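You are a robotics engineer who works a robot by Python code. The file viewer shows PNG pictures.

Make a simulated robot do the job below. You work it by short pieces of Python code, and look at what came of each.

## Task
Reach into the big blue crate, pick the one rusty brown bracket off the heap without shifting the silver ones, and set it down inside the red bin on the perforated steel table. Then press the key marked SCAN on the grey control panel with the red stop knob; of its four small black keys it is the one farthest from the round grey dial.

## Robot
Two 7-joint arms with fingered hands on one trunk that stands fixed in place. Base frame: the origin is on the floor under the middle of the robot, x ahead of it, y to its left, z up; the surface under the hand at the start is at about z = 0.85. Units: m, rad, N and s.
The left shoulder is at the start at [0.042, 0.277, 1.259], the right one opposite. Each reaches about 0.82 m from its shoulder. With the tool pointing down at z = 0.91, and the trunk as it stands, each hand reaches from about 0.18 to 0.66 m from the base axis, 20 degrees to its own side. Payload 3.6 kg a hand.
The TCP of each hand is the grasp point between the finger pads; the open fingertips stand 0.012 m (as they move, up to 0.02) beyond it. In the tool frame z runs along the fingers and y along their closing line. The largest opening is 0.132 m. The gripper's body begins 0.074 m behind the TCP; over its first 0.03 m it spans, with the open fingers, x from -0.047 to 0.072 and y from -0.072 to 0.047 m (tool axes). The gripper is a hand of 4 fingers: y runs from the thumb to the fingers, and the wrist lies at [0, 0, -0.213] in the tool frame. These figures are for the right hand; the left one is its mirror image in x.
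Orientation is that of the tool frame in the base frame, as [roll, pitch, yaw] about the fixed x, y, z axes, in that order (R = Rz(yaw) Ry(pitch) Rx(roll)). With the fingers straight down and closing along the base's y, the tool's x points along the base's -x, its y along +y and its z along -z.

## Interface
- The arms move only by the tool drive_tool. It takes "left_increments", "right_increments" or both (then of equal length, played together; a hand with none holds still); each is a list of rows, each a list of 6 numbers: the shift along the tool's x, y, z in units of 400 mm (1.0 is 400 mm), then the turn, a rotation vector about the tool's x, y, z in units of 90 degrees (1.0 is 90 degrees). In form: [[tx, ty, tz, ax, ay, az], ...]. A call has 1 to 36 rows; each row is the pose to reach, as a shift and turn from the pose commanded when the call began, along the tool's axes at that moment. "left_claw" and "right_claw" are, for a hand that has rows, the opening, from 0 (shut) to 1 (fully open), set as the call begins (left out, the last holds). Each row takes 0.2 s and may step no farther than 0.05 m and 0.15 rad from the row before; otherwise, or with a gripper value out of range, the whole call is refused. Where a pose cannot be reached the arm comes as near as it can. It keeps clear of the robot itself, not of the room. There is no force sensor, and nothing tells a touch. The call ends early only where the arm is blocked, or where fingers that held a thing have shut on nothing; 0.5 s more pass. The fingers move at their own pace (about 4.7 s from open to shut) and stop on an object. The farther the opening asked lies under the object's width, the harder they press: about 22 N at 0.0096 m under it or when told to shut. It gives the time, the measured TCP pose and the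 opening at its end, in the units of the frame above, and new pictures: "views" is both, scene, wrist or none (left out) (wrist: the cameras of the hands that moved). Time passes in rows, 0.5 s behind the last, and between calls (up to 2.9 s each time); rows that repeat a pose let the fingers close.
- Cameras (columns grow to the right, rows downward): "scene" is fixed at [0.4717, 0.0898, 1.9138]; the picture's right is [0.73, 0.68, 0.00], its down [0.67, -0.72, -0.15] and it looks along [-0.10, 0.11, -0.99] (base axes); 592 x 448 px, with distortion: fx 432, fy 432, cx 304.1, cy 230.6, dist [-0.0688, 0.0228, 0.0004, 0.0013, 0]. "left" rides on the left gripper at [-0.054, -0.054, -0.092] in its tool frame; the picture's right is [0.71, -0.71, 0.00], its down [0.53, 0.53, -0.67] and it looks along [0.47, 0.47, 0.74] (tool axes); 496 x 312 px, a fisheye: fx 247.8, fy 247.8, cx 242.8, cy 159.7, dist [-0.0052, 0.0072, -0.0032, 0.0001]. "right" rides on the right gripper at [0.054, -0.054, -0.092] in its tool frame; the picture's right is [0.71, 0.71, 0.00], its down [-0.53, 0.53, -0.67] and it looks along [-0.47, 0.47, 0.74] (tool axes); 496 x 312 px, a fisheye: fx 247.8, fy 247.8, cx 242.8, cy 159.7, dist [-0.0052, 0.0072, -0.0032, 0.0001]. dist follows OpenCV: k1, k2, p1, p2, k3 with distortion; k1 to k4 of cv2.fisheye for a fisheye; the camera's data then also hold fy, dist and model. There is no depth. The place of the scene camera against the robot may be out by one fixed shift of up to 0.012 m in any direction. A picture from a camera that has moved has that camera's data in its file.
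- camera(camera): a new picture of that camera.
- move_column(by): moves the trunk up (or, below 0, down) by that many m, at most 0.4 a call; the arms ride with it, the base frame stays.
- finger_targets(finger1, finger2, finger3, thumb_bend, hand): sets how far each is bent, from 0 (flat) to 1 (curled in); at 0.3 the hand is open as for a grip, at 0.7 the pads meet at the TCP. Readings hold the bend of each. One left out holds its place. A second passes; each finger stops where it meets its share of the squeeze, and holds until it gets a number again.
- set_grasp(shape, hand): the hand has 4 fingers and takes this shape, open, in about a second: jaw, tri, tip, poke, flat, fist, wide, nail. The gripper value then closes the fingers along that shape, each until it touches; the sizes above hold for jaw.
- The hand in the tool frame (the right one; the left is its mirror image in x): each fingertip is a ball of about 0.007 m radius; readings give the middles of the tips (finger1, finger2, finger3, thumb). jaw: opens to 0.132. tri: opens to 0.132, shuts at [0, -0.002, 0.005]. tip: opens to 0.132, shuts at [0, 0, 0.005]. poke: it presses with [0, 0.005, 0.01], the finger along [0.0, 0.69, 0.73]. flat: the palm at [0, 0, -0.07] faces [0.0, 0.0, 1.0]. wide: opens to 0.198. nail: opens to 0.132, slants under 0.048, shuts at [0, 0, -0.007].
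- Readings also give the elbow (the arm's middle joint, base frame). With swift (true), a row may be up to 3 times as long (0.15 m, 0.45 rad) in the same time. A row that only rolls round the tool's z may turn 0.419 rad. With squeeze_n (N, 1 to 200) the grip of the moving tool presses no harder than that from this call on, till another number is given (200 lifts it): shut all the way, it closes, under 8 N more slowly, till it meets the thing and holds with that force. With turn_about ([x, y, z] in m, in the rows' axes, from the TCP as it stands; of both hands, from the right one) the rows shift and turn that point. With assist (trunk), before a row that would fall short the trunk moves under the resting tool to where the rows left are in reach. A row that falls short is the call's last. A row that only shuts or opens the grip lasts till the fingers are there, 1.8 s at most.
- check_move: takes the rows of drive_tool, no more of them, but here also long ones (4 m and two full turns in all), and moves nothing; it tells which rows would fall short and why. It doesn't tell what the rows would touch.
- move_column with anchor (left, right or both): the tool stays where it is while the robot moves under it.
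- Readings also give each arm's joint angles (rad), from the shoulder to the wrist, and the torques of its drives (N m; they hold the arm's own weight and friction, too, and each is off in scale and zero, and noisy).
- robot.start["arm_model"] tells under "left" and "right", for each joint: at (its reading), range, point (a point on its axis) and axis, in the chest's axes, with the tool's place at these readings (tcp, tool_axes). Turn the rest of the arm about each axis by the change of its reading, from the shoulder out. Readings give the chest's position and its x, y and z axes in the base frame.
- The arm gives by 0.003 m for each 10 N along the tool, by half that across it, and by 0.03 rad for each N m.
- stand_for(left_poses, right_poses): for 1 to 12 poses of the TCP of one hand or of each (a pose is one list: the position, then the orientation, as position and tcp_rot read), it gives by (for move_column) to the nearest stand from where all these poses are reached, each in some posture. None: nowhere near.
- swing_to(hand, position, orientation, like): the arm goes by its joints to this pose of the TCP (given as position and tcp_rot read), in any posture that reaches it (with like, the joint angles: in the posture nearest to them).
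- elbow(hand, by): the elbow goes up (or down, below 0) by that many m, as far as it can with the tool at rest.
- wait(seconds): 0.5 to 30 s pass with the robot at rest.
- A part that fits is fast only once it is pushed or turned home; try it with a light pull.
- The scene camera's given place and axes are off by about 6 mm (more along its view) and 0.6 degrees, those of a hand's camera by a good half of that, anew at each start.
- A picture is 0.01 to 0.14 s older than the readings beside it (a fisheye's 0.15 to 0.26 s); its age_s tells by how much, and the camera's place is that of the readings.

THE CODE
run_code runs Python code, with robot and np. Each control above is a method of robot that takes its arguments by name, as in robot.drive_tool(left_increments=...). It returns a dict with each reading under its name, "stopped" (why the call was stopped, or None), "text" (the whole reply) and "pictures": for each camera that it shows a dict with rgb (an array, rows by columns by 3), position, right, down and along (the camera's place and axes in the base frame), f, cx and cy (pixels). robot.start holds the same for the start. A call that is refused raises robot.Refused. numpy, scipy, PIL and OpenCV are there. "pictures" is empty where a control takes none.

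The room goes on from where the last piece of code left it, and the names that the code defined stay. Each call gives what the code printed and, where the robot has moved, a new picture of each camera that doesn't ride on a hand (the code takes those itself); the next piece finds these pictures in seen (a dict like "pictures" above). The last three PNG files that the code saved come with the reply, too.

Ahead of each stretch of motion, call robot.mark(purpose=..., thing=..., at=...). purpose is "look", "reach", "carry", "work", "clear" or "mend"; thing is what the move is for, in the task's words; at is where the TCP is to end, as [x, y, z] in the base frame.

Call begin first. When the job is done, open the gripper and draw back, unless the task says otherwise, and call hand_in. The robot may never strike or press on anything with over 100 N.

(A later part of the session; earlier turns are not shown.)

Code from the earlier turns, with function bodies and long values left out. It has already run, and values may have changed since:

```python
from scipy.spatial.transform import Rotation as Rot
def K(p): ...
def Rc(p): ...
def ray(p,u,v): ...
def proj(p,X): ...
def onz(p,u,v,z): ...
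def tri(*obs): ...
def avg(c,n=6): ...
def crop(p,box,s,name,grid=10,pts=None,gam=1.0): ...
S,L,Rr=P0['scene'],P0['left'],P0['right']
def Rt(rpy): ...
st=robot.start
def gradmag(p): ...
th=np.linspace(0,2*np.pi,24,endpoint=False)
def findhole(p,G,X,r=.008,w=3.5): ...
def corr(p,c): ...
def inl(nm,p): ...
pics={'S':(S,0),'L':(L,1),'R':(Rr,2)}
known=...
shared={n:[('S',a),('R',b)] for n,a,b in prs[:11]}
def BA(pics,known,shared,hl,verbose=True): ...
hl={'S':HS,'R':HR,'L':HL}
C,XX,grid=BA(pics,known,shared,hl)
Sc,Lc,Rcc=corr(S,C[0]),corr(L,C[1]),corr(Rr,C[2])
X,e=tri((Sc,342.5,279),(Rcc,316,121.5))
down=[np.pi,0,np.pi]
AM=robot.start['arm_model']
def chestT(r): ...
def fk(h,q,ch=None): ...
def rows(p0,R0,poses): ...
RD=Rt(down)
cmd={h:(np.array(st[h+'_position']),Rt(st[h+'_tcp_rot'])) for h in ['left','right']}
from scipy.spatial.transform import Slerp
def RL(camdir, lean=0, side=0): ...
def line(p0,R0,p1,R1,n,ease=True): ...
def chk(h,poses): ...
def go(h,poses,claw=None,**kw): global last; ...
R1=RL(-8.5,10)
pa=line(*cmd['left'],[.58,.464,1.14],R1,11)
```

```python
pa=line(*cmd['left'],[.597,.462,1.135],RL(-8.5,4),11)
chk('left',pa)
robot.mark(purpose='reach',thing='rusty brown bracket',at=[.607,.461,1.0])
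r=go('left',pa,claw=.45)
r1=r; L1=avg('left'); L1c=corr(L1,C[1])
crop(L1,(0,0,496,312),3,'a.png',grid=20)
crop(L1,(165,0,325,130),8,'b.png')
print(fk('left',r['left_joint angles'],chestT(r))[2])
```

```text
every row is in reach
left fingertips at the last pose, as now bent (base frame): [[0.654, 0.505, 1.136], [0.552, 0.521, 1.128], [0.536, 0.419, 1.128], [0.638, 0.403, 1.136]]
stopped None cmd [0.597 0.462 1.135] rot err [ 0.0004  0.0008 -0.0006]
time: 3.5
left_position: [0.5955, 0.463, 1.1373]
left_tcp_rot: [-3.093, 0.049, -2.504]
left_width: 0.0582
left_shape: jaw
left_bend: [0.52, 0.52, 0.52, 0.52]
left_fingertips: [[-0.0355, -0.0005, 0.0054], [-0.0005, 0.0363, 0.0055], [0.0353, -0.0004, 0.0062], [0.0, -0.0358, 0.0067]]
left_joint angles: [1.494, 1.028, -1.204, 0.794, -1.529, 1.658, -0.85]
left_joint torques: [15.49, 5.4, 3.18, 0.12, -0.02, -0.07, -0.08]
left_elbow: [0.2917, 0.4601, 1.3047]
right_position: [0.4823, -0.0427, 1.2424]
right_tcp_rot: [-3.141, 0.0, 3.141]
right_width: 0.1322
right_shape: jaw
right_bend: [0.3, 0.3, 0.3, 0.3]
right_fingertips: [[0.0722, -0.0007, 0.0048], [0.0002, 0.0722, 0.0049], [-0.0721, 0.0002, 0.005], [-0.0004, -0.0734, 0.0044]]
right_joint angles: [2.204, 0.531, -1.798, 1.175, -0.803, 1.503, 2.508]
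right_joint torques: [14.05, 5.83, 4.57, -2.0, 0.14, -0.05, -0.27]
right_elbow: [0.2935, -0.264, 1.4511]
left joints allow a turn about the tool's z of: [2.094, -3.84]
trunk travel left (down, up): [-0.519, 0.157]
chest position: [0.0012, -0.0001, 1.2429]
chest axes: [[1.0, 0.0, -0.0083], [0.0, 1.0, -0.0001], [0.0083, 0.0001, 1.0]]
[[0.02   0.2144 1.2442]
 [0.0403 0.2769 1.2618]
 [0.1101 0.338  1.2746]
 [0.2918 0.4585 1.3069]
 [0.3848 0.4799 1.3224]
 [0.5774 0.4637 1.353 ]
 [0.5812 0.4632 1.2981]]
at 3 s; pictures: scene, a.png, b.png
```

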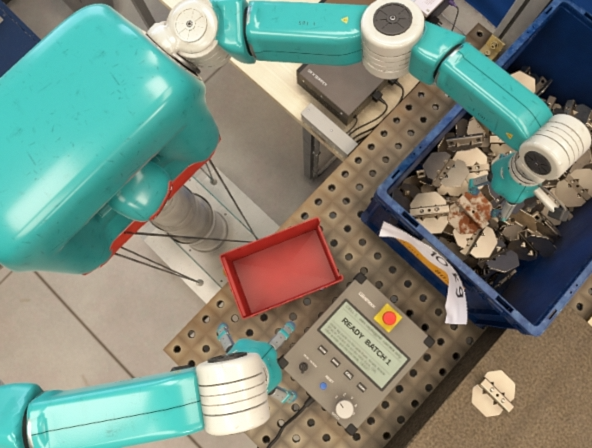

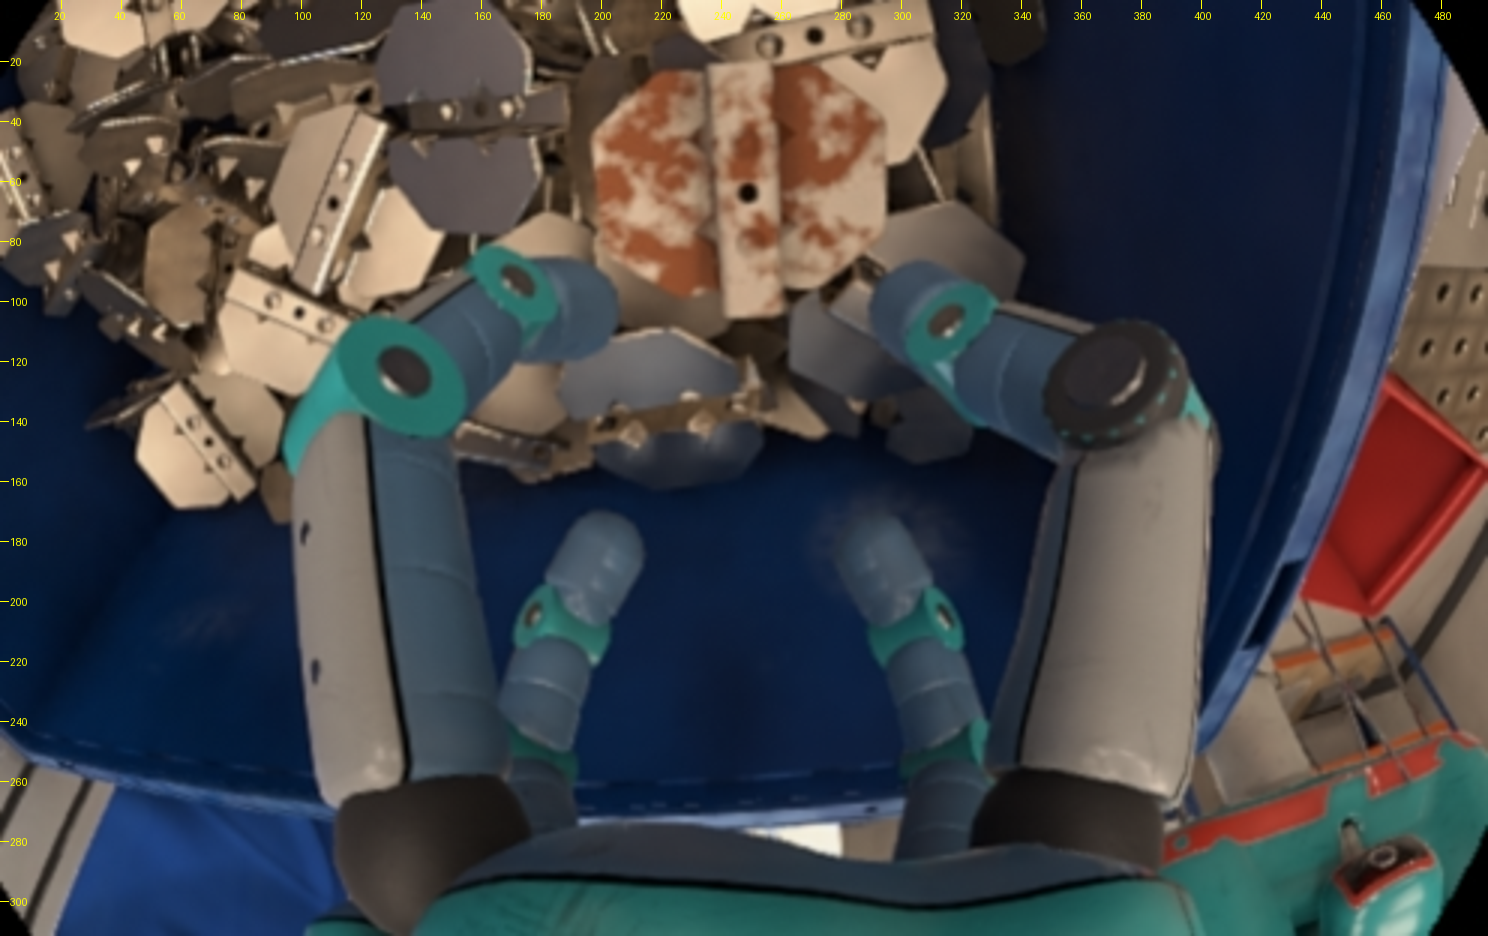

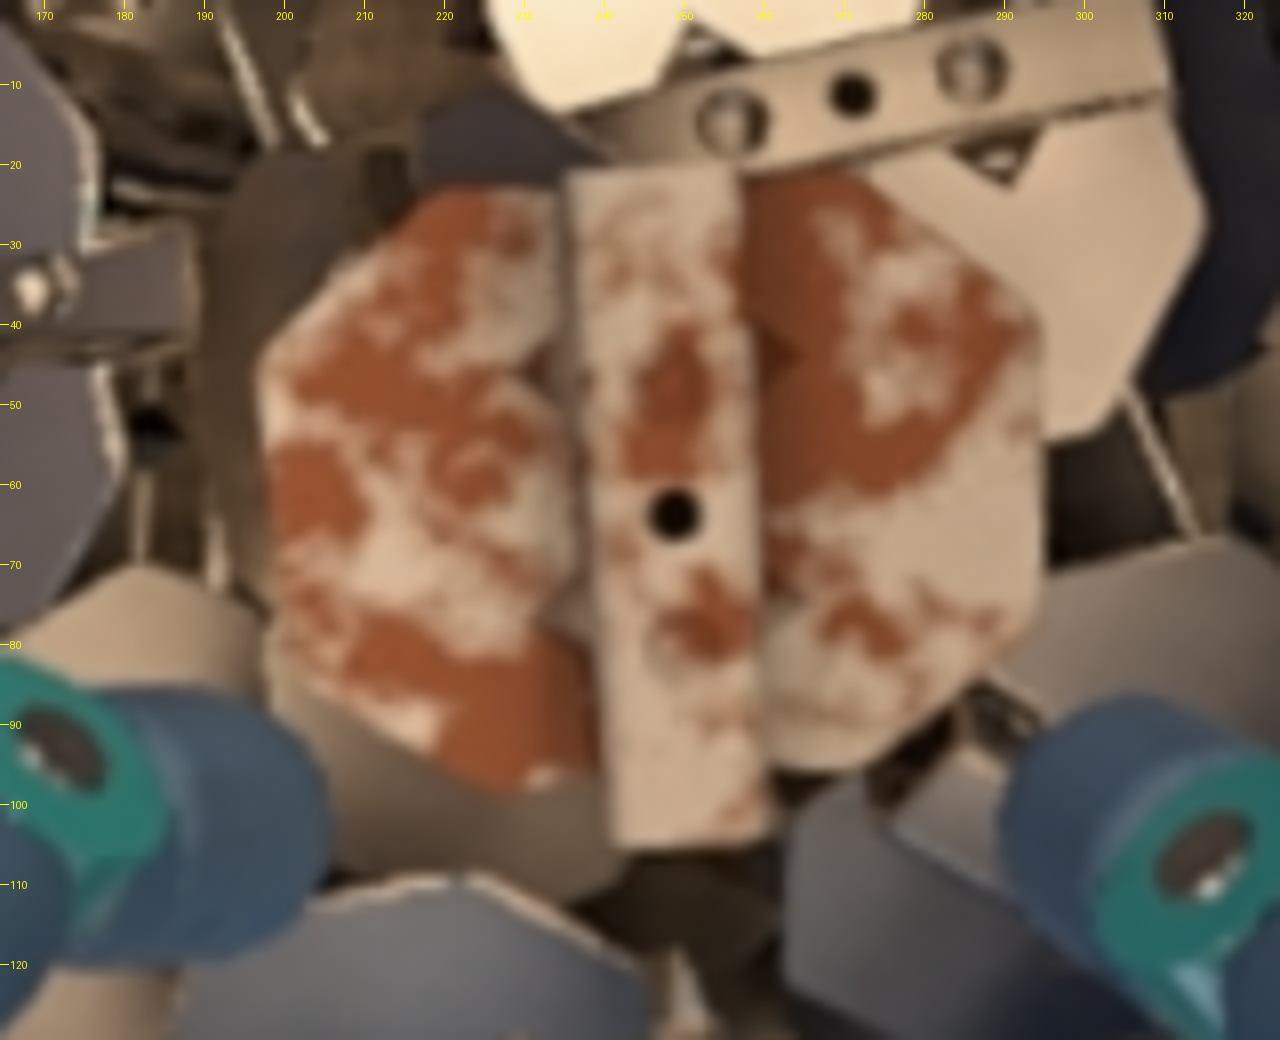

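```python
pics['L1']=(L1,1)
shared['spot'].append(('L1',(253,77.5))); shared['oc1'].append(('L1',(198.5,81.5))); shared['oc2'].append(('L1',(196.7,43.5))); shared['rs'].append(('L1',(204,61)))
shared.update({'rh':[('S',(472.7,211.2)),('L1',(248.7,63.7))],'rf1':[('S',(488.3,222.5)),('L1',(235.3,21))],'rf2':[('S',(482,228.3)),('L1',(256.7,20.2))],
'rn1':[('S',(463,194)),('L',(146.5,25)),('L1',(241,105.5))],'rn2':[('L',(156,14.5)),('L1',(260.9,104.4))],
'om1':[('S',(459,233.3)),('L1',(294.7,39))],'om2':[('S',(447.3,220)),('L1',(294.5,77))],
'sh':[('S',(470.7,238.3)),('L1',(271,11.3))],'sh2':[('S',(514.8,167.5)),('L1',(110.7,67.3))],'sh3':[('S',(507.5,139)),('L1',(99.3,103.7))]})
def tipsW(r,h): return np.array(r[h+'_position'])+np.array(r[h+'_fingertips'])@Rt(r[h+'_tcp_rot']).T
t1=tipsW(r1,'left'); print(proj(L1c,t1))
C,XX,grid=BA(pics,known,shared,hl)
Sc,Lc,Rcc,L1c=corr(S,C[0]),corr(L,C[1]),corr(Rr,C[2]),corr(L1,C[1])
print(proj(L1c,t1))
def ball(p,X,r=.007):
    d=X-p['position'];d/=np.linalg.norm(d);a=np.cross(d,[1,0,0]);a/=np.linalg.norm(a);b=np.cross(d,a)
    return proj(p,X+r*(np.outer(np.cos(th),a)+np.outer(np.sin(th),b)))
crop(L1,(150,70,340,220),6,'a.png',pts=np.vstack([ball(L1c,t) for t in t1]),gam=.7)
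```

```text
[[191.1555 102.3675]
 [200.0179 180.777 ]
 [288.8928 179.9106]
 [302.2915 102.4942]]
cost 35.038770275082655 380
[[-0.0041  0.0105 -0.0003  0.006  -0.0108 -0.0116]
 [-0.0034 -0.0033 -0.0004 -0.0012  0.0062 -0.011 ]
 [-0.0004  0.0012 -0.0007 -0.0024  0.0041 -0.0007]]
[[0.0022 0.0016 0.0014 0.0018 0.0025 0.0016]
 [0.0009 0.0007 0.0009 0.0026 0.0032 0.0024]
 [0.0006 0.0006 0.0008 0.0021 0.0014 0.0016]]
grid [0.4764 0.0739 0.847  0.0042 0.0501] [0.0009 0.0008 0.0017 0.0016 0.0001]
key1 [0.577  0.0191 0.9012] [0.0016 0.0012 0.0048] [0.1, 0.1]
key2 [0.6166 0.0193 0.9023] [0.0018 0.0012 0.0045] [0.2, 0.2]
key3 [0.6575 0.0196 0.9002] [0.0019 0.0012 0.0043] [0.1, 0.1]
key4 [0.6975 0.0195 0.9011] [0.0021 0.0013 0.0042] [0.2, 0.2]
blue [ 0.6324 -0.0377  0.9027] [0.002  0.0012 0.0048] [0.2, 0.1]
d1 [0.5405 0.1375 0.9   ] [0.0013 0.0016 0.0041] [0.1, 0.1]
d2 [0.5408 0.0476 0.9007] [0.0014 0.0014 0.0047] [0.1, 0.1]
d3 [0.7329 0.0489 0.9004] [0.0021 0.0013 0.004 ] [0.0, 0.0]
d4 [0.7332 0.1382 0.8985] [0.002  0.0015 0.0039] [0.1, 0.1]
red [0.6358 0.1743 0.9257] [0.0016 0.0016 0.0035] [0.1, 0.1]
dial [ 0.6974 -0.0396  0.9237] [0.0021 0.0012 0.0041] [0.1, 0.1]
spot [0.5893 0.4556 1.0107] [0.0007 0.0007 0.0018] [0.3, 0.4, 0.2]
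oc1 [0.5858 0.512  0.9882] [0.0008 0.0009 0.0023] [0.7, 0.3, 0.4]
oc2 [0.6267 0.5051 0.9905] [0.0007 0.0009 0.0025] [0.5, 0.8, 0.2]
rs [0.6078 0.5012 0.9924] [0.0007 0.0009 0.0023] [0.5, 0.5, 0.1]
s1 [0.5184 0.4558 0.9561] [0.0011 0.006  0.0178] [0.1, 0.0]
s2 [0.492  0.4203 0.9646] [0.001  0.0029 0.0104] [0.4, 0.2]
t [0.5382 0.4247 0.9755] [0.0013 0.0035 0.0123] [0.3, 0.2]
hole [0.5049 0.5044 0.9541] [0.0011 0.0145 0.0333] [0.0, 0.0]
qr [0.164  0.738  0.8011] [0.004  0.0059 0.0087] [0.1, 0.1]
slot [0.4338 0.3651 1.1189] [0.0013 0.0009 0.0036] [0.1, 0.0]
rh1 [0.4325 0.4208 1.1164] [0.0015 0.0019 0.0046] [0.1, 0.1]
rh2 [0.4322 0.4401 1.115 ] [0.0015 0.0023 0.0047] [0.0, 0.0]
screw [0.2017 0.4643 0.7654] [0.0035 0.0029 0.0082] [0.2, 0.2]
bump [0.4727 0.4217 0.9254] [0.0013 0.0027 0.01  ] [0.3, 0.2]
rh [0.6034 0.4576 1.0101] [0.0009 0.0008 0.0028] [0.3, 0.1]
rf1 [0.6443 0.4641 1.0054] [0.0007 0.0008 0.0035] [0.5, 0.2]
rf2 [0.6425 0.4454 1.0044] [0.0007 0.0008 0.0031] [0.5, 0.2]
rn1 [0.5632 0.4702 1.0137] [0.0008 0.0007 0.0018] [0.3, 0.2, 0.2]
rn2 [0.5616 0.4508 1.0131] [0.0008 0.0007 0.0018] [0.3, 0.2]
om1 [0.6174 0.4092 0.9839] [0.0008 0.0009 0.0026] [0.1, 0.0]
om2 [0.5782 0.4126 0.9894] [0.001  0.0009 0.0023] [0.4, 0.2]
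sh [0.6462 0.4277 0.9611] [0.0008 0.0009 0.0033] [0.6, 0.3]
sh2 [0.6174 0.6292 0.9529] [0.0011 0.0033 0.0056] [0.2, 0.1]
sh3 [0.5634 0.6891 0.925 ] [0.0014 0.0032 0.0047] [0.3, 0.2]
[[189.9984 102.7451]
 [198.5518 180.8661]
 [287.3933 180.258 ]
 [301.3152 103.3185]]
at 3 s; pictures: a.png
```

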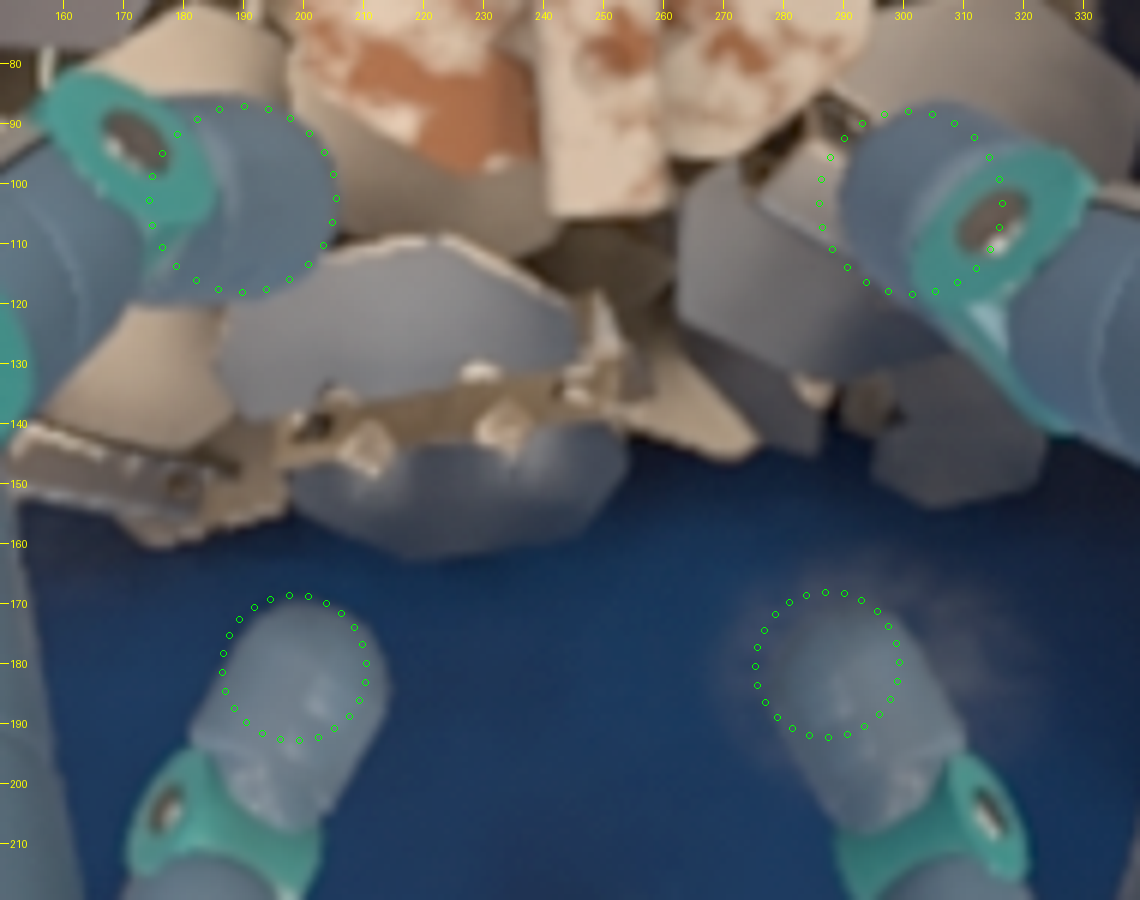

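```python
import re,ast
def truecmd(h):
    ds=[];rng=np.random.default_rng(0)
    for k in range(5):
        d=rng.uniform(-.003,.003,3)
        t=robot.check_move(**{h+'_increments':rows(*cmd[h],[(cmd[h][0]+d,cmd[h][1])])})['text']
        T=np.array(ast.literal_eval(t.split('(base frame): ')[1].split('\n')[0]))
        ds.append(T.mean(0)-cmd[h][1]@np.mean(last[h+'_fingertips'],0)*[0,0,1]-cmd[h][1]@[0,0,.0055]*[1,1,0]-d-cmd[h][0])
    return np.mean(ds,0)
off={h:truecmd(h) for h in cmd}; print(off)
for h in cmd: cmd[h]=(cmd[h][0]+off[h],cmd[h][1])
for ln in [-4,-2,0]:
    print(ln); chk('left',line(*cmd['left'],[.603,.458,1.04],RL(-4.1,ln),6)+[(np.array([.602,.458,1.005]),RL(-4.1,ln)),(np.array([.602,.458,1.06]),RL(-4.1,ln))])
pa=line(*cmd['left'],[.602,.4585,1.042],RL(-4.1,0),6)
r=go('left',pa,claw=.43)
r2=r; L2=avg('left'); cm2=cmd['left']
crop(L2,(0,0,496,312),3,'a.png',grid=20)
crop(L2,(150,30,340,200),7,'b.png')
print(fk('left',r['left_joint angles'],chestT(r))[2])
```

```text
{'left': array([-0.0022,  0.    ,  0.0028]), 'right': array([-0.0018,  0.0011, -0.    ])}
-4
every row is in reach
left fingertips at the last pose, as now bent (base frame): [[0.629, 0.482, 1.053], [0.578, 0.485, 1.056], [0.575, 0.435, 1.056], [0.625, 0.431, 1.052]]
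-2
every row is in reach
left fingertips at the last pose, as now bent (base frame): [[0.629, 0.482, 1.054], [0.578, 0.485, 1.055], [0.575, 0.435, 1.055], [0.625, 0.431, 1.053]]
0
every row is in reach
left fingertips at the last pose, as now bent (base frame): [[0.629, 0.482, 1.054], [0.579, 0.485, 1.054], [0.575, 0.434, 1.054], [0.626, 0.431, 1.053]]
stopped None cmd [0.602  0.4585 1.042 ] rot err [ 0.0009 -0.0019 -0.0002]
time: 5.2
left_position: [0.6015, 0.4579, 1.0402]
left_tcp_rot: [-3.141, 0.002, -2.428]
left_width: 0.0562
left_shape: jaw
left_bend: [0.53, 0.53, 0.53, 0.53]
left_fingertips: [[-0.0349, 0.0004, 0.0045], [-0.0003, 0.0355, 0.0045], [0.0339, 0.0004, 0.0055], [0.0003, -0.0353, 0.0062]]
left_joint angles: [1.372, 0.899, -1.239, 0.658, -1.546, 1.553, -0.826]
left_joint torques: [16.38, 6.69, 2.83, 0.1, -0.02, -0.18, -0.07]
left_elbow: [0.3107, 0.4372, 1.2574]
right_position: [0.4823, -0.0428, 1.2424]
right_tcp_rot: [-3.141, 0.0, 3.141]
right_width: 0.1322
right_shape: jaw
right_bend: [0.3, 0.3, 0.3, 0.3]
right_fingertips: [[0.0722, -0.0007, 0.0048], [0.0002, 0.0722, 0.0049], [-0.0721, 0.0002, 0.005], [-0.0004, -0.0734, 0.0044]]
right_joint angles: [2.204, 0.531, -1.798, 1.176, -0.803, 1.503, 2.51]
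right_joint torques: [14.36, 5.79, 4.36, -2.38, 0.2, -0.06, -0.2]
right_elbow: [0.2935, -0.264, 1.4511]
left joints allow a turn about the tool's z of: [2.094, -3.84]
trunk travel left (down, up): [-0.519, 0.157]
chest position: [0.0013, -0.0001, 1.2429]
chest axes: [[1.0, 0.0, -0.0083], [0.0, 1.0, -0.0001], [0.0083, 0.0001, 1.0]]
[[0.0201 0.2144 1.2442]
 [0.04   0.2776 1.2594]
 [0.1158 0.3326 1.2599]
 [0.3098 0.4372 1.2601]
 [0.4029 0.4635 1.2595]
 [0.5985 0.4575 1.2565]
 [0.5987 0.4576 1.2015]]
at 5 s; pictures: scene, a.png, b.png
```

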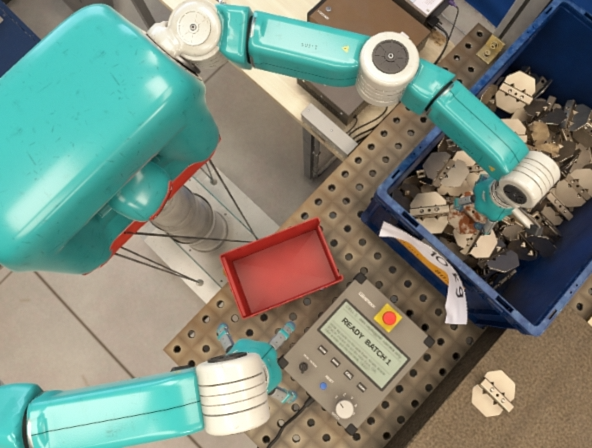

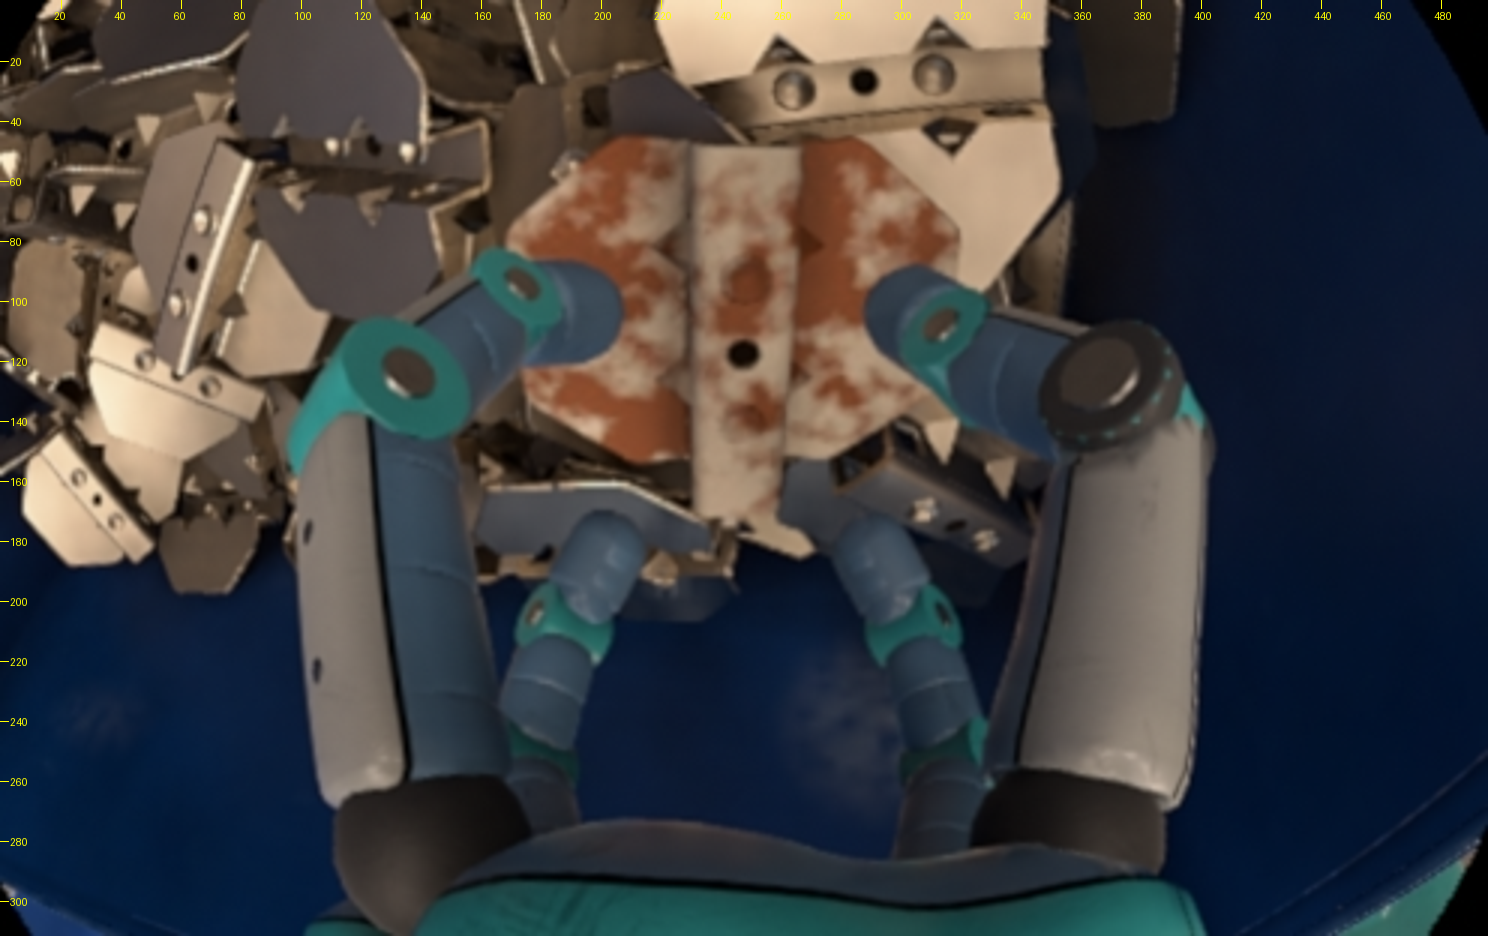

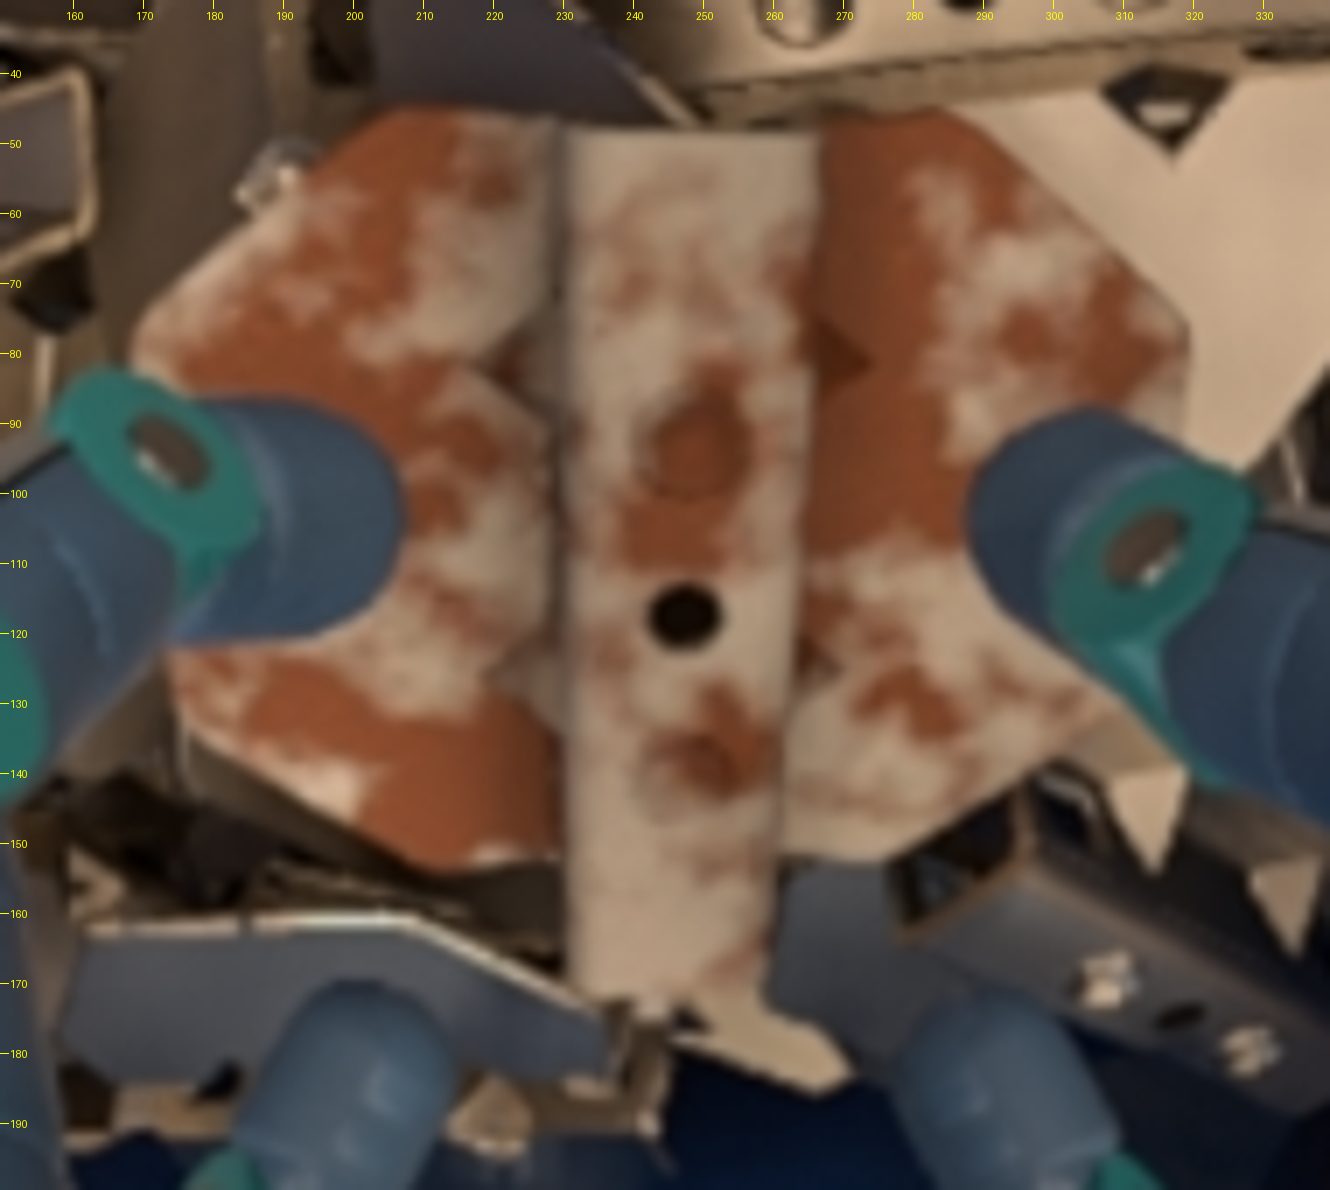

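```python
def shift(p,d):
    q=dict(p); q['position']=np.array(p['position'])+d; return q
dL0=off['left']*.8; dR0=off['right']*.8
dL1=(np.array([.597,.462,1.135])+off['left']-r1['left_position'])*.7; dL2=(cm2[0]-r2['left_position'])*.7
pics={'S':(S,0),'L':(shift(L,dL0),1),'R':(shift(Rr,dR0),2),'L1':(shift(L1,dL1),1),'L2':(shift(L2,dL2),1)}
known2=[(k,W+(dL0 if W[1]>.2 else dR0),uv,s) for k,W,uv,s in known]
t1n=np.array(r1['left_position'])+dL1+np.array([[-.036,0,.0055],[0,.036,.0055],[.036,0,.0055],[0,-.036,.0055]])@Rt(r1['left_tcp_rot']).T
known2+=[('L1',t1n[0],(189.5,102.5),1),('L1',t1n[1],(200.7,182.5),1),('L1',t1n[2],(290,183),1),('L1',t1n[3],(305.5,103.5),1)]
for n,uv in {'rh':(247.2,117.6),'rf1':(230.3,48),'rf2':(266.6,48.3),'rn1':(230.7,172.5),'rn2':(259.3,172.5),'oc2':(168,77),'oc1':(175.3,133.3),'om1':(319.3,76.3),'sh':(287,26.7),'sh2':(63.7,87),'sh3':(58.7,124.3),'spot':(252.5,138)}.items(): shared[n].append(('L2',uv))
shared.update({'pf1':[('L1',(220,22.7)),('L2',(205.5,44.7))],'pf2':[('L1',(271.3,20.7)),('L2',(284.5,45))],'pn1':[('L1',(226.5,99)),('L2',(211,154))],'pn2':[('L1',(271,95.8)),('L2',(276.3,152.5))],
'ps1':[('L1',(279,40.3)),('L2',(297.3,77.5))],'ps2':[('L1',(272.5,78)),('L2',(279.7,130))],'ps3':[('L1',(216.5,89.3)),('L2',(196.5,141.5)),('L',(133,31))],'g1':[('L1',(264.3,43.7)),('L2',(274,81.3))]})
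C,XX,grid=BA(pics,known2,shared,hl)
Sc=corr(S,C[0])
```

```text
cost 53.27735906239971 446
[[-0.0058  0.0084 -0.0007  0.0054 -0.0084 -0.0094]
 [-0.0033 -0.0028  0.0009  0.0036 -0.0014 -0.0106]
 [-0.0002  0.0012 -0.0008 -0.0038  0.0022  0.0007]]
[[0.002  0.0016 0.0013 0.0018 0.0022 0.0015]
 [0.0004 0.0003 0.0006 0.0017 0.0019 0.0017]
 [0.0006 0.0006 0.0008 0.002  0.0013 0.0015]]
grid [0.4759 0.0751 0.847  0.0018 0.0502] [0.0008 0.0006 0.0016 0.0015 0.0001]
key1 [0.5762 0.02   0.9012] [0.0016 0.0012 0.0048] [0.1, 0.1]
key2 [0.6159 0.0201 0.9023] [0.0017 0.0012 0.0045] [0.2, 0.2]
key3 [0.6568 0.0203 0.9003] [0.0019 0.0012 0.0043] [0.1, 0.1]
key4 [0.6968 0.0201 0.9013] [0.002  0.0012 0.0041] [0.2, 0.2]
blue [ 0.6315 -0.037   0.9028] [0.0019 0.0011 0.0048] [0.2, 0.1]
d1 [0.54   0.1386 0.9   ] [0.0013 0.0016 0.004 ] [0.1, 0.1]
d2 [0.5401 0.0486 0.9007] [0.0014 0.0013 0.0047] [0.1, 0.1]
d3 [0.7324 0.0495 0.9006] [0.0021 0.0012 0.004 ] [0.0, 0.0]
d4 [0.7329 0.1388 0.8987] [0.002  0.0015 0.0038] [0.1, 0.1]
red [0.6355 0.1751 0.9259] [0.0015 0.0016 0.0035] [0.1, 0.1]
dial [ 0.6965 -0.039   0.9239] [0.0021 0.0011 0.004 ] [0.1, 0.1]
spot [0.5897 0.4562 1.0119] [0.0006 0.0004 0.001 ] [0.1, 0.5, 0.1, 0.2]
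oc1 [0.586  0.5098 0.9958] [0.0008 0.0006 0.0013] [0.8, 0.2, 2.6, 0.8]
oc2 [0.627  0.5054 0.9941] [0.0006 0.0006 0.0015] [0.6, 1.1, 0.3, 0.5]
rs [0.6083 0.5016 0.9946] [0.0006 0.0008 0.002 ] [0.6, 0.5, 0.0]
s1 [0.5189 0.4571 0.9563] [0.0011 0.006  0.018 ] [0.2, 0.1]
s2 [0.4922 0.4215 0.9652] [0.001  0.0028 0.0105] [0.4, 0.3]
t [0.5383 0.4254 0.9777] [0.0013 0.0034 0.0123] [0.4, 0.3]
hole [0.5056 0.5107 0.9432] [0.001  0.0164 0.0378] [0.1, 0.0]
qr [0.163  0.7451 0.7939] [0.0039 0.0057 0.0085] [0.0, 0.0]
slot [0.4332 0.3662 1.1209] [0.0012 0.0008 0.0035] [0.3, 0.1]
rh1 [0.4323 0.4215 1.1188] [0.0014 0.0018 0.0044] [0.0, 0.0]
rh2 [0.4321 0.4407 1.1174] [0.0015 0.0022 0.0046] [0.1, 0.1]
screw [0.2008 0.4682 0.7595] [0.0035 0.0026 0.0081] [0.1, 0.1]
bump [0.473  0.4233 0.9249] [0.0012 0.0026 0.0101] [0.2, 0.1]
rh [0.6034 0.4585 1.0103] [0.0008 0.0004 0.0015] [0.3, 0.3, 0.1]
rf1 [0.6443 0.4648 1.0058] [0.0006 0.0004 0.0022] [0.5, 0.4, 0.1]
rf2 [0.6426 0.446  1.0041] [0.0006 0.0004 0.0021] [0.5, 0.6, 0.2]
rn1 [0.5636 0.4715 1.0143] [0.0007 0.0004 0.0009] [0.3, 0.4, 0.3, 0.5]
rn2 [0.5619 0.4523 1.0136] [0.0007 0.0004 0.001 ] [0.5, 0.3, 0.5]
om1 [0.6174 0.4102 0.9837] [0.0007 0.0006 0.0016] [0.2, 0.2, 0.1]
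om2 [0.5782 0.4138 0.9898] [0.0009 0.0007 0.0022] [0.4, 0.2]
sh [0.6462 0.4288 0.9617] [0.0006 0.0005 0.0024] [0.7, 0.3, 0.1]
sh2 [0.6184 0.6341 0.9472] [0.0009 0.0021 0.0026] [0.4, 0.9, 0.4]
sh3 [0.5645 0.6927 0.9226] [0.0012 0.0023 0.0025] [0.1, 0.6, 0.4]
pf1 [0.6431 0.4805 0.9888] [0.001  0.0008 0.0042] [0.3, 0.2]
pf2 [0.6365 0.432  0.9748] [0.0013 0.0009 0.0052] [1.3, 0.7]
pn1 [0.5639 0.4872 0.9945] [0.0016 0.0006 0.0022] [0.4, 0.3]
pn2 [0.5602 0.4394 0.9916] [0.0016 0.0005 0.0023] [0.8, 0.5]
ps1 [0.6179 0.4259 0.987 ] [0.0012 0.0007 0.0032] [0.5, 0.3]
ps2 [0.5791 0.4367 0.9894] [0.0015 0.0005 0.0025] [0.0, 0.0]
ps3 [0.5779 0.4954 0.9972] [0.0009 0.0006 0.0014] [1.0, 0.4, 1.4]
g1 [0.6158 0.4409 0.9876] [0.0013 0.0005 0.0032] [0.3, 0.2]
at 5 s; pictures: none, as the robot has not moved
```

```python
RG=RL(-4.3,-4,4); PG=np.array([.603,.4588,1.0068])
pa=line(*cmd['left'],PG,RG,5)
chk('left',pa)
r=go('left',pa)
r3=r; L3=avg('left',4); L3c=corr(shift(L3,(PG-r['left_position'])*.7),C[1])
crop(L3,(0,0,496,312),3,'a.png',grid=20,pts=proj(L3c,np.array([XX[k] for k in ['rh','rf1','rf2','rn1','rn2','sh','om1','oc2','pn1','pn2']])))
```

```text
every row is in reach
left fingertips at the last pose, as now bent (base frame): [[0.629, 0.482, 1.001], [0.58, 0.486, 1.005], [0.576, 0.436, 1.001], [0.626, 0.433, 0.997]]
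stopped None cmd [0.603  0.4588 1.0068] rot err [0.0034 0.0005 0.0018]
time: 6.4
left_position: [0.6026, 0.4602, 1.0059]
left_tcp_rot: [3.04, 0.002, -2.427]
left_width: 0.0562
left_shape: jaw
left_bend: [0.53, 0.53, 0.53, 0.53]
left_fingertips: [[-0.0349, 0.0004, 0.0045], [-0.0003, 0.0355, 0.0045], [0.0339, 0.0004, 0.0055], [0.0003, -0.0353, 0.0062]]
left_joint angles: [1.37, 0.761, -1.295, 0.457, -1.595, 1.552, -0.892]
left_joint torques: [16.99, 7.52, 1.82, 0.08, -0.12, -0.01, -0.04]
left_elbow: [0.3298, 0.3999, 1.2423]
right_position: [0.4823, -0.0425, 1.2424]
right_tcp_rot: [-3.141, 0.0, 3.141]
right_width: 0.1322
right_shape: jaw
right_bend: [0.3, 0.3, 0.3, 0.3]
right_fingertips: [[0.0722, -0.0007, 0.0048], [0.0002, 0.0722, 0.0049], [-0.0721, 0.0002, 0.005], [-0.0004, -0.0734, 0.0044]]
right_joint angles: [2.204, 0.531, -1.798, 1.176, -0.803, 1.503, 2.51]
right_joint torques: [14.39, 6.05, 4.32, -2.66, 0.1, 0.03, -0.19]
right_elbow: [0.2935, -0.264, 1.4511]
left joints allow a turn about the tool's z of: [2.094, -3.84]
trunk travel left (down, up): [-0.519, 0.157]
chest position: [0.0013, 0.0001, 1.2429]
chest axes: [[1.0, 0.0, -0.0083], [0.0, 1.0, -0.0002], [0.0083, 0.0002, 1.0]]
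at 6 s; pictures: scene, a.png
```

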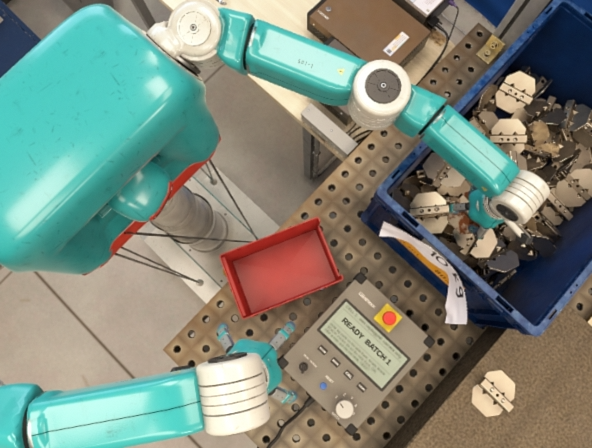

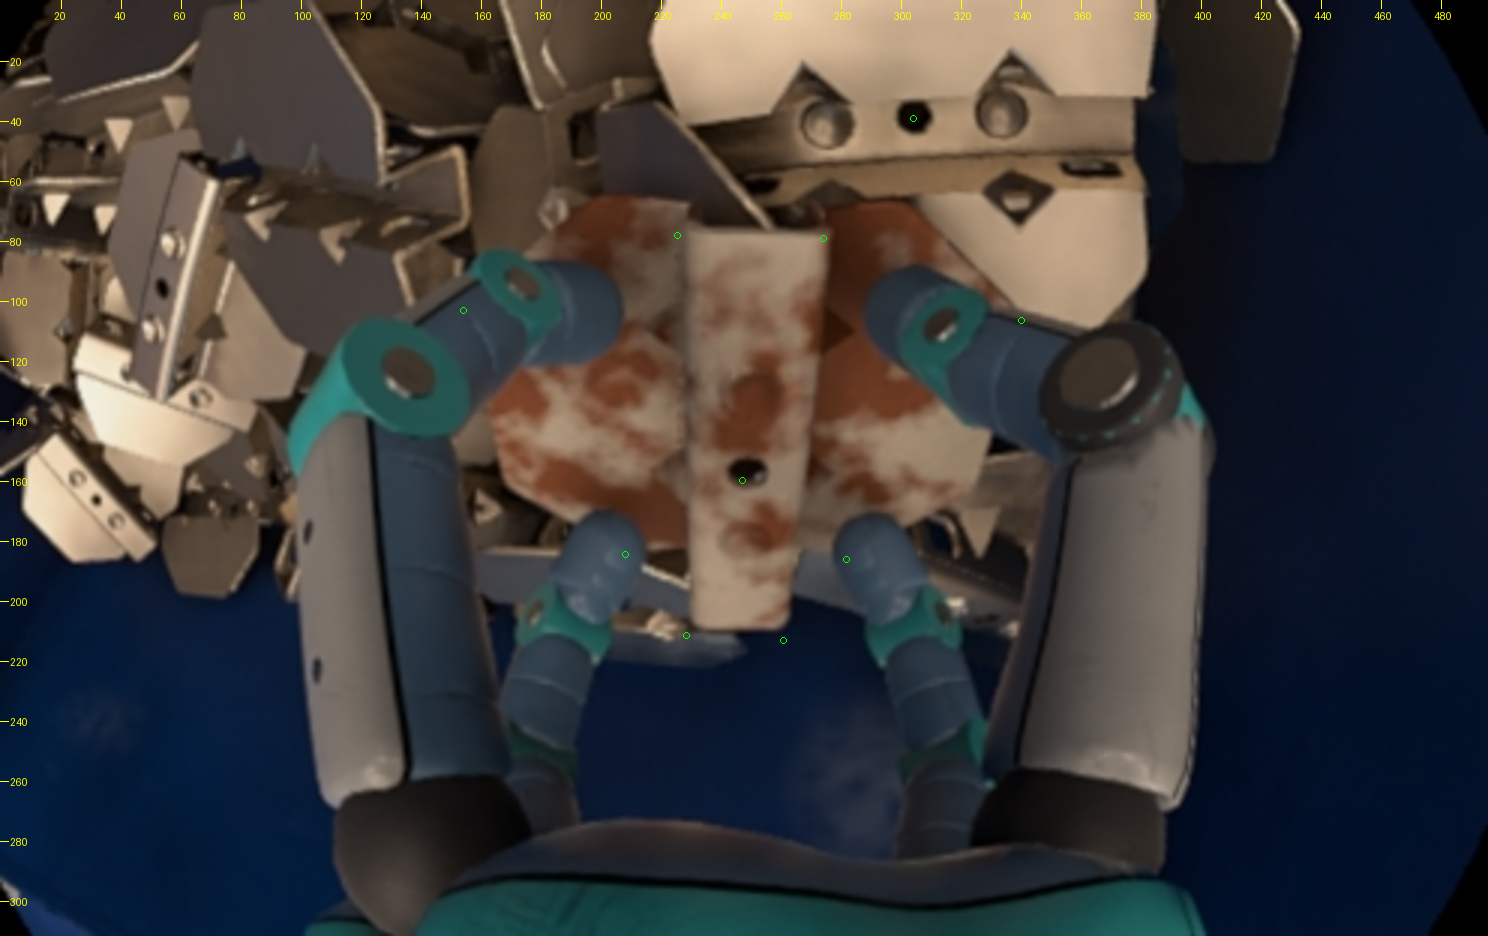

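```python
PG2=PG+[0,-.001,-.001]
r=go('left',[(PG2,RG)]*5,claw=0,squeeze_n=15)
r4=r; L4=avg('left',4)
crop(L4,(0,0,496,312),3,'a.png',grid=20)
```

```text
stopped None cmd [0.603  0.4578 1.0058] rot err [ 0.0032 -0.0023  0.0018]
time: 7.9
left_position: [0.604, 0.4576, 1.0066]
left_tcp_rot: [3.042, 0.004, -2.427]
left_width: 0.0358
left_shape: jaw
left_bend: [0.61, 0.61, 0.6, 0.59]
left_fingertips: [[-0.0224, 0.0005, 0.0038], [0.0002, 0.0228, 0.0038], [0.0237, -0.0001, 0.0046], [-0.0001, -0.0238, 0.005]]
left_joint angles: [1.372, 0.756, -1.295, 0.452, -1.595, 1.552, -0.894]
left_joint torques: [15.05, 7.41, 1.63, 0.11, -0.2, -0.01, -0.04]
left_elbow: [0.3304, 0.3985, 1.2419]
right_position: [0.4814, -0.0416, 1.2409]
right_tcp_rot: [-3.141, 0.0, 3.141]
right_width: 0.1322
right_shape: jaw
right_bend: [0.3, 0.3, 0.3, 0.3]
right_fingertips: [[0.0722, -0.0007, 0.0048], [0.0002, 0.0722, 0.0049], [-0.0721, 0.0002, 0.005], [-0.0004, -0.0734, 0.0044]]
right_joint angles: [2.204, 0.531, -1.798, 1.176, -0.803, 1.503, 2.51]
right_joint torques: [14.17, 5.87, 4.69, -2.0, 0.11, 0.01, -0.24]
right_elbow: [0.2935, -0.264, 1.4511]
left joints allow a turn about the tool's z of: [2.094, -3.84]
trunk travel left (down, up): [-0.519, 0.157]
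chest position: [0.001, -0.0006, 1.2429]
chest axes: [[1.0, 0.0, -0.0081], [0.0, 1.0, 0.0003], [0.0081, -0.0003, 1.0]]
at 8 s; pictures: scene, a.png
```

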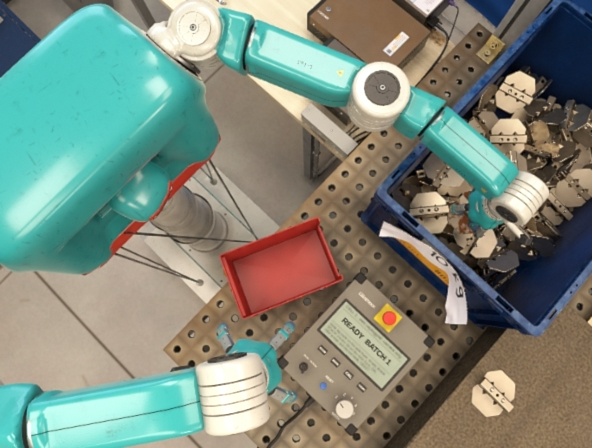

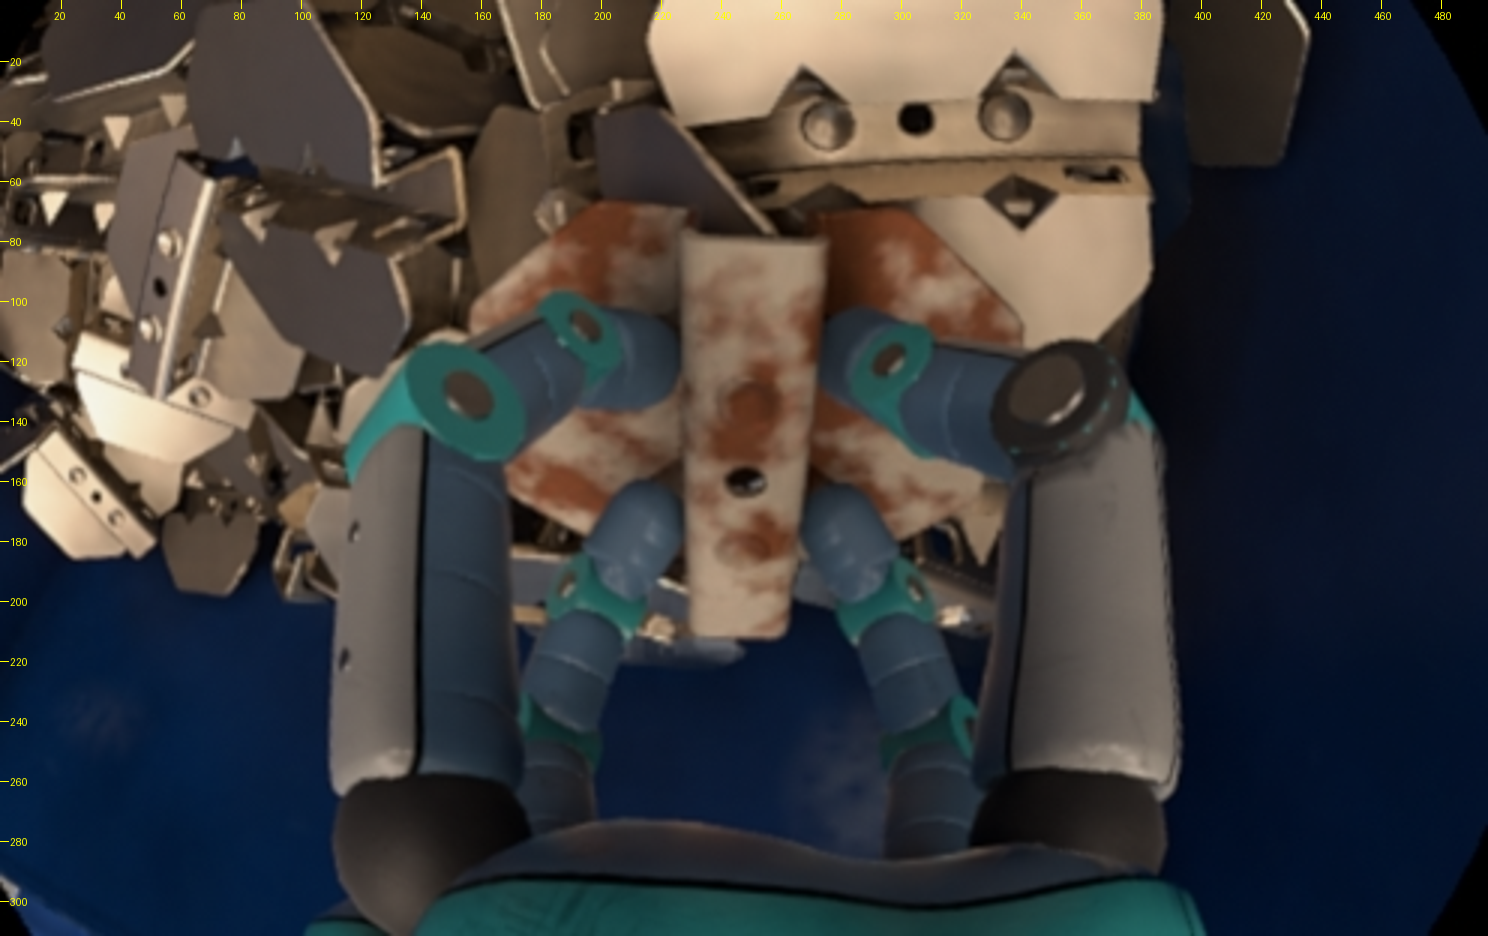

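```python
robot.mark(purpose='carry',thing='rusty brown bracket',at=[.38,.078,.868])
pa=[(PG2+[0,0,z],RG) for z in [.003,.009,.018,.03,.045]]
chk('left',pa)
r=go('left',pa)
r5=r; L5=avg('left',4)
crop(L5,(0,0,496,312),3,'a.png',grid=20)
```

```text
every row is in reach
left fingertips at the last pose, as now bent (base frame): [[0.62, 0.473, 1.046], [0.588, 0.475, 1.048], [0.585, 0.442, 1.045], [0.618, 0.441, 1.043]]
stopped None cmd [0.603  0.4578 1.0508] rot err [ 0.0032 -0.0023  0.0018]
time: 9.4
left_position: [0.6026, 0.4573, 1.0499]
left_tcp_rot: [3.042, 0.004, -2.427]
left_width: 0.0337
left_shape: jaw
left_bend: [0.61, 0.62, 0.62, 0.6]
left_fingertips: [[-0.0222, 0.0004, 0.004], [0.0002, 0.0205, 0.0039], [0.0206, -0.0009, 0.0037], [-0.0002, -0.0197, 0.0033]]
left_joint angles: [1.435, 0.801, -1.295, 0.496, -1.592, 1.625, -0.878]
left_joint torques: [17.08, 6.8, 2.1, -0.08, -0.11, -0.04, -0.03]
left_elbow: [0.3286, 0.4022, 1.2669]
right_position: [0.4818, -0.0411, 1.2408]
right_tcp_rot: [-3.141, 0.0, 3.141]
right_width: 0.1322
right_shape: jaw
right_bend: [0.3, 0.3, 0.3, 0.3]
right_fingertips: [[0.0722, -0.0007, 0.0048], [0.0002, 0.0722, 0.0049], [-0.0721, 0.0002, 0.005], [-0.0004, -0.0734, 0.0044]]
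right_joint angles: [2.204, 0.531, -1.798, 1.176, -0.803, 1.503, 2.51]
right_joint torques: [13.95, 6.42, 4.41, -2.56, 0.11, 0.06, -0.21]
right_elbow: [0.2935, -0.264, 1.4511]
left joints allow a turn about the tool's z of: [2.094, -3.84]
trunk travel left (down, up): [-0.519, 0.157]
chest position: [0.0015, -0.0001, 1.2428]
chest axes: [[1.0, 0.0, -0.0085], [0.0, 1.0, -0.0001], [0.0085, 0.0001, 1.0]]
at 9 s; pictures: scene, a.png
```

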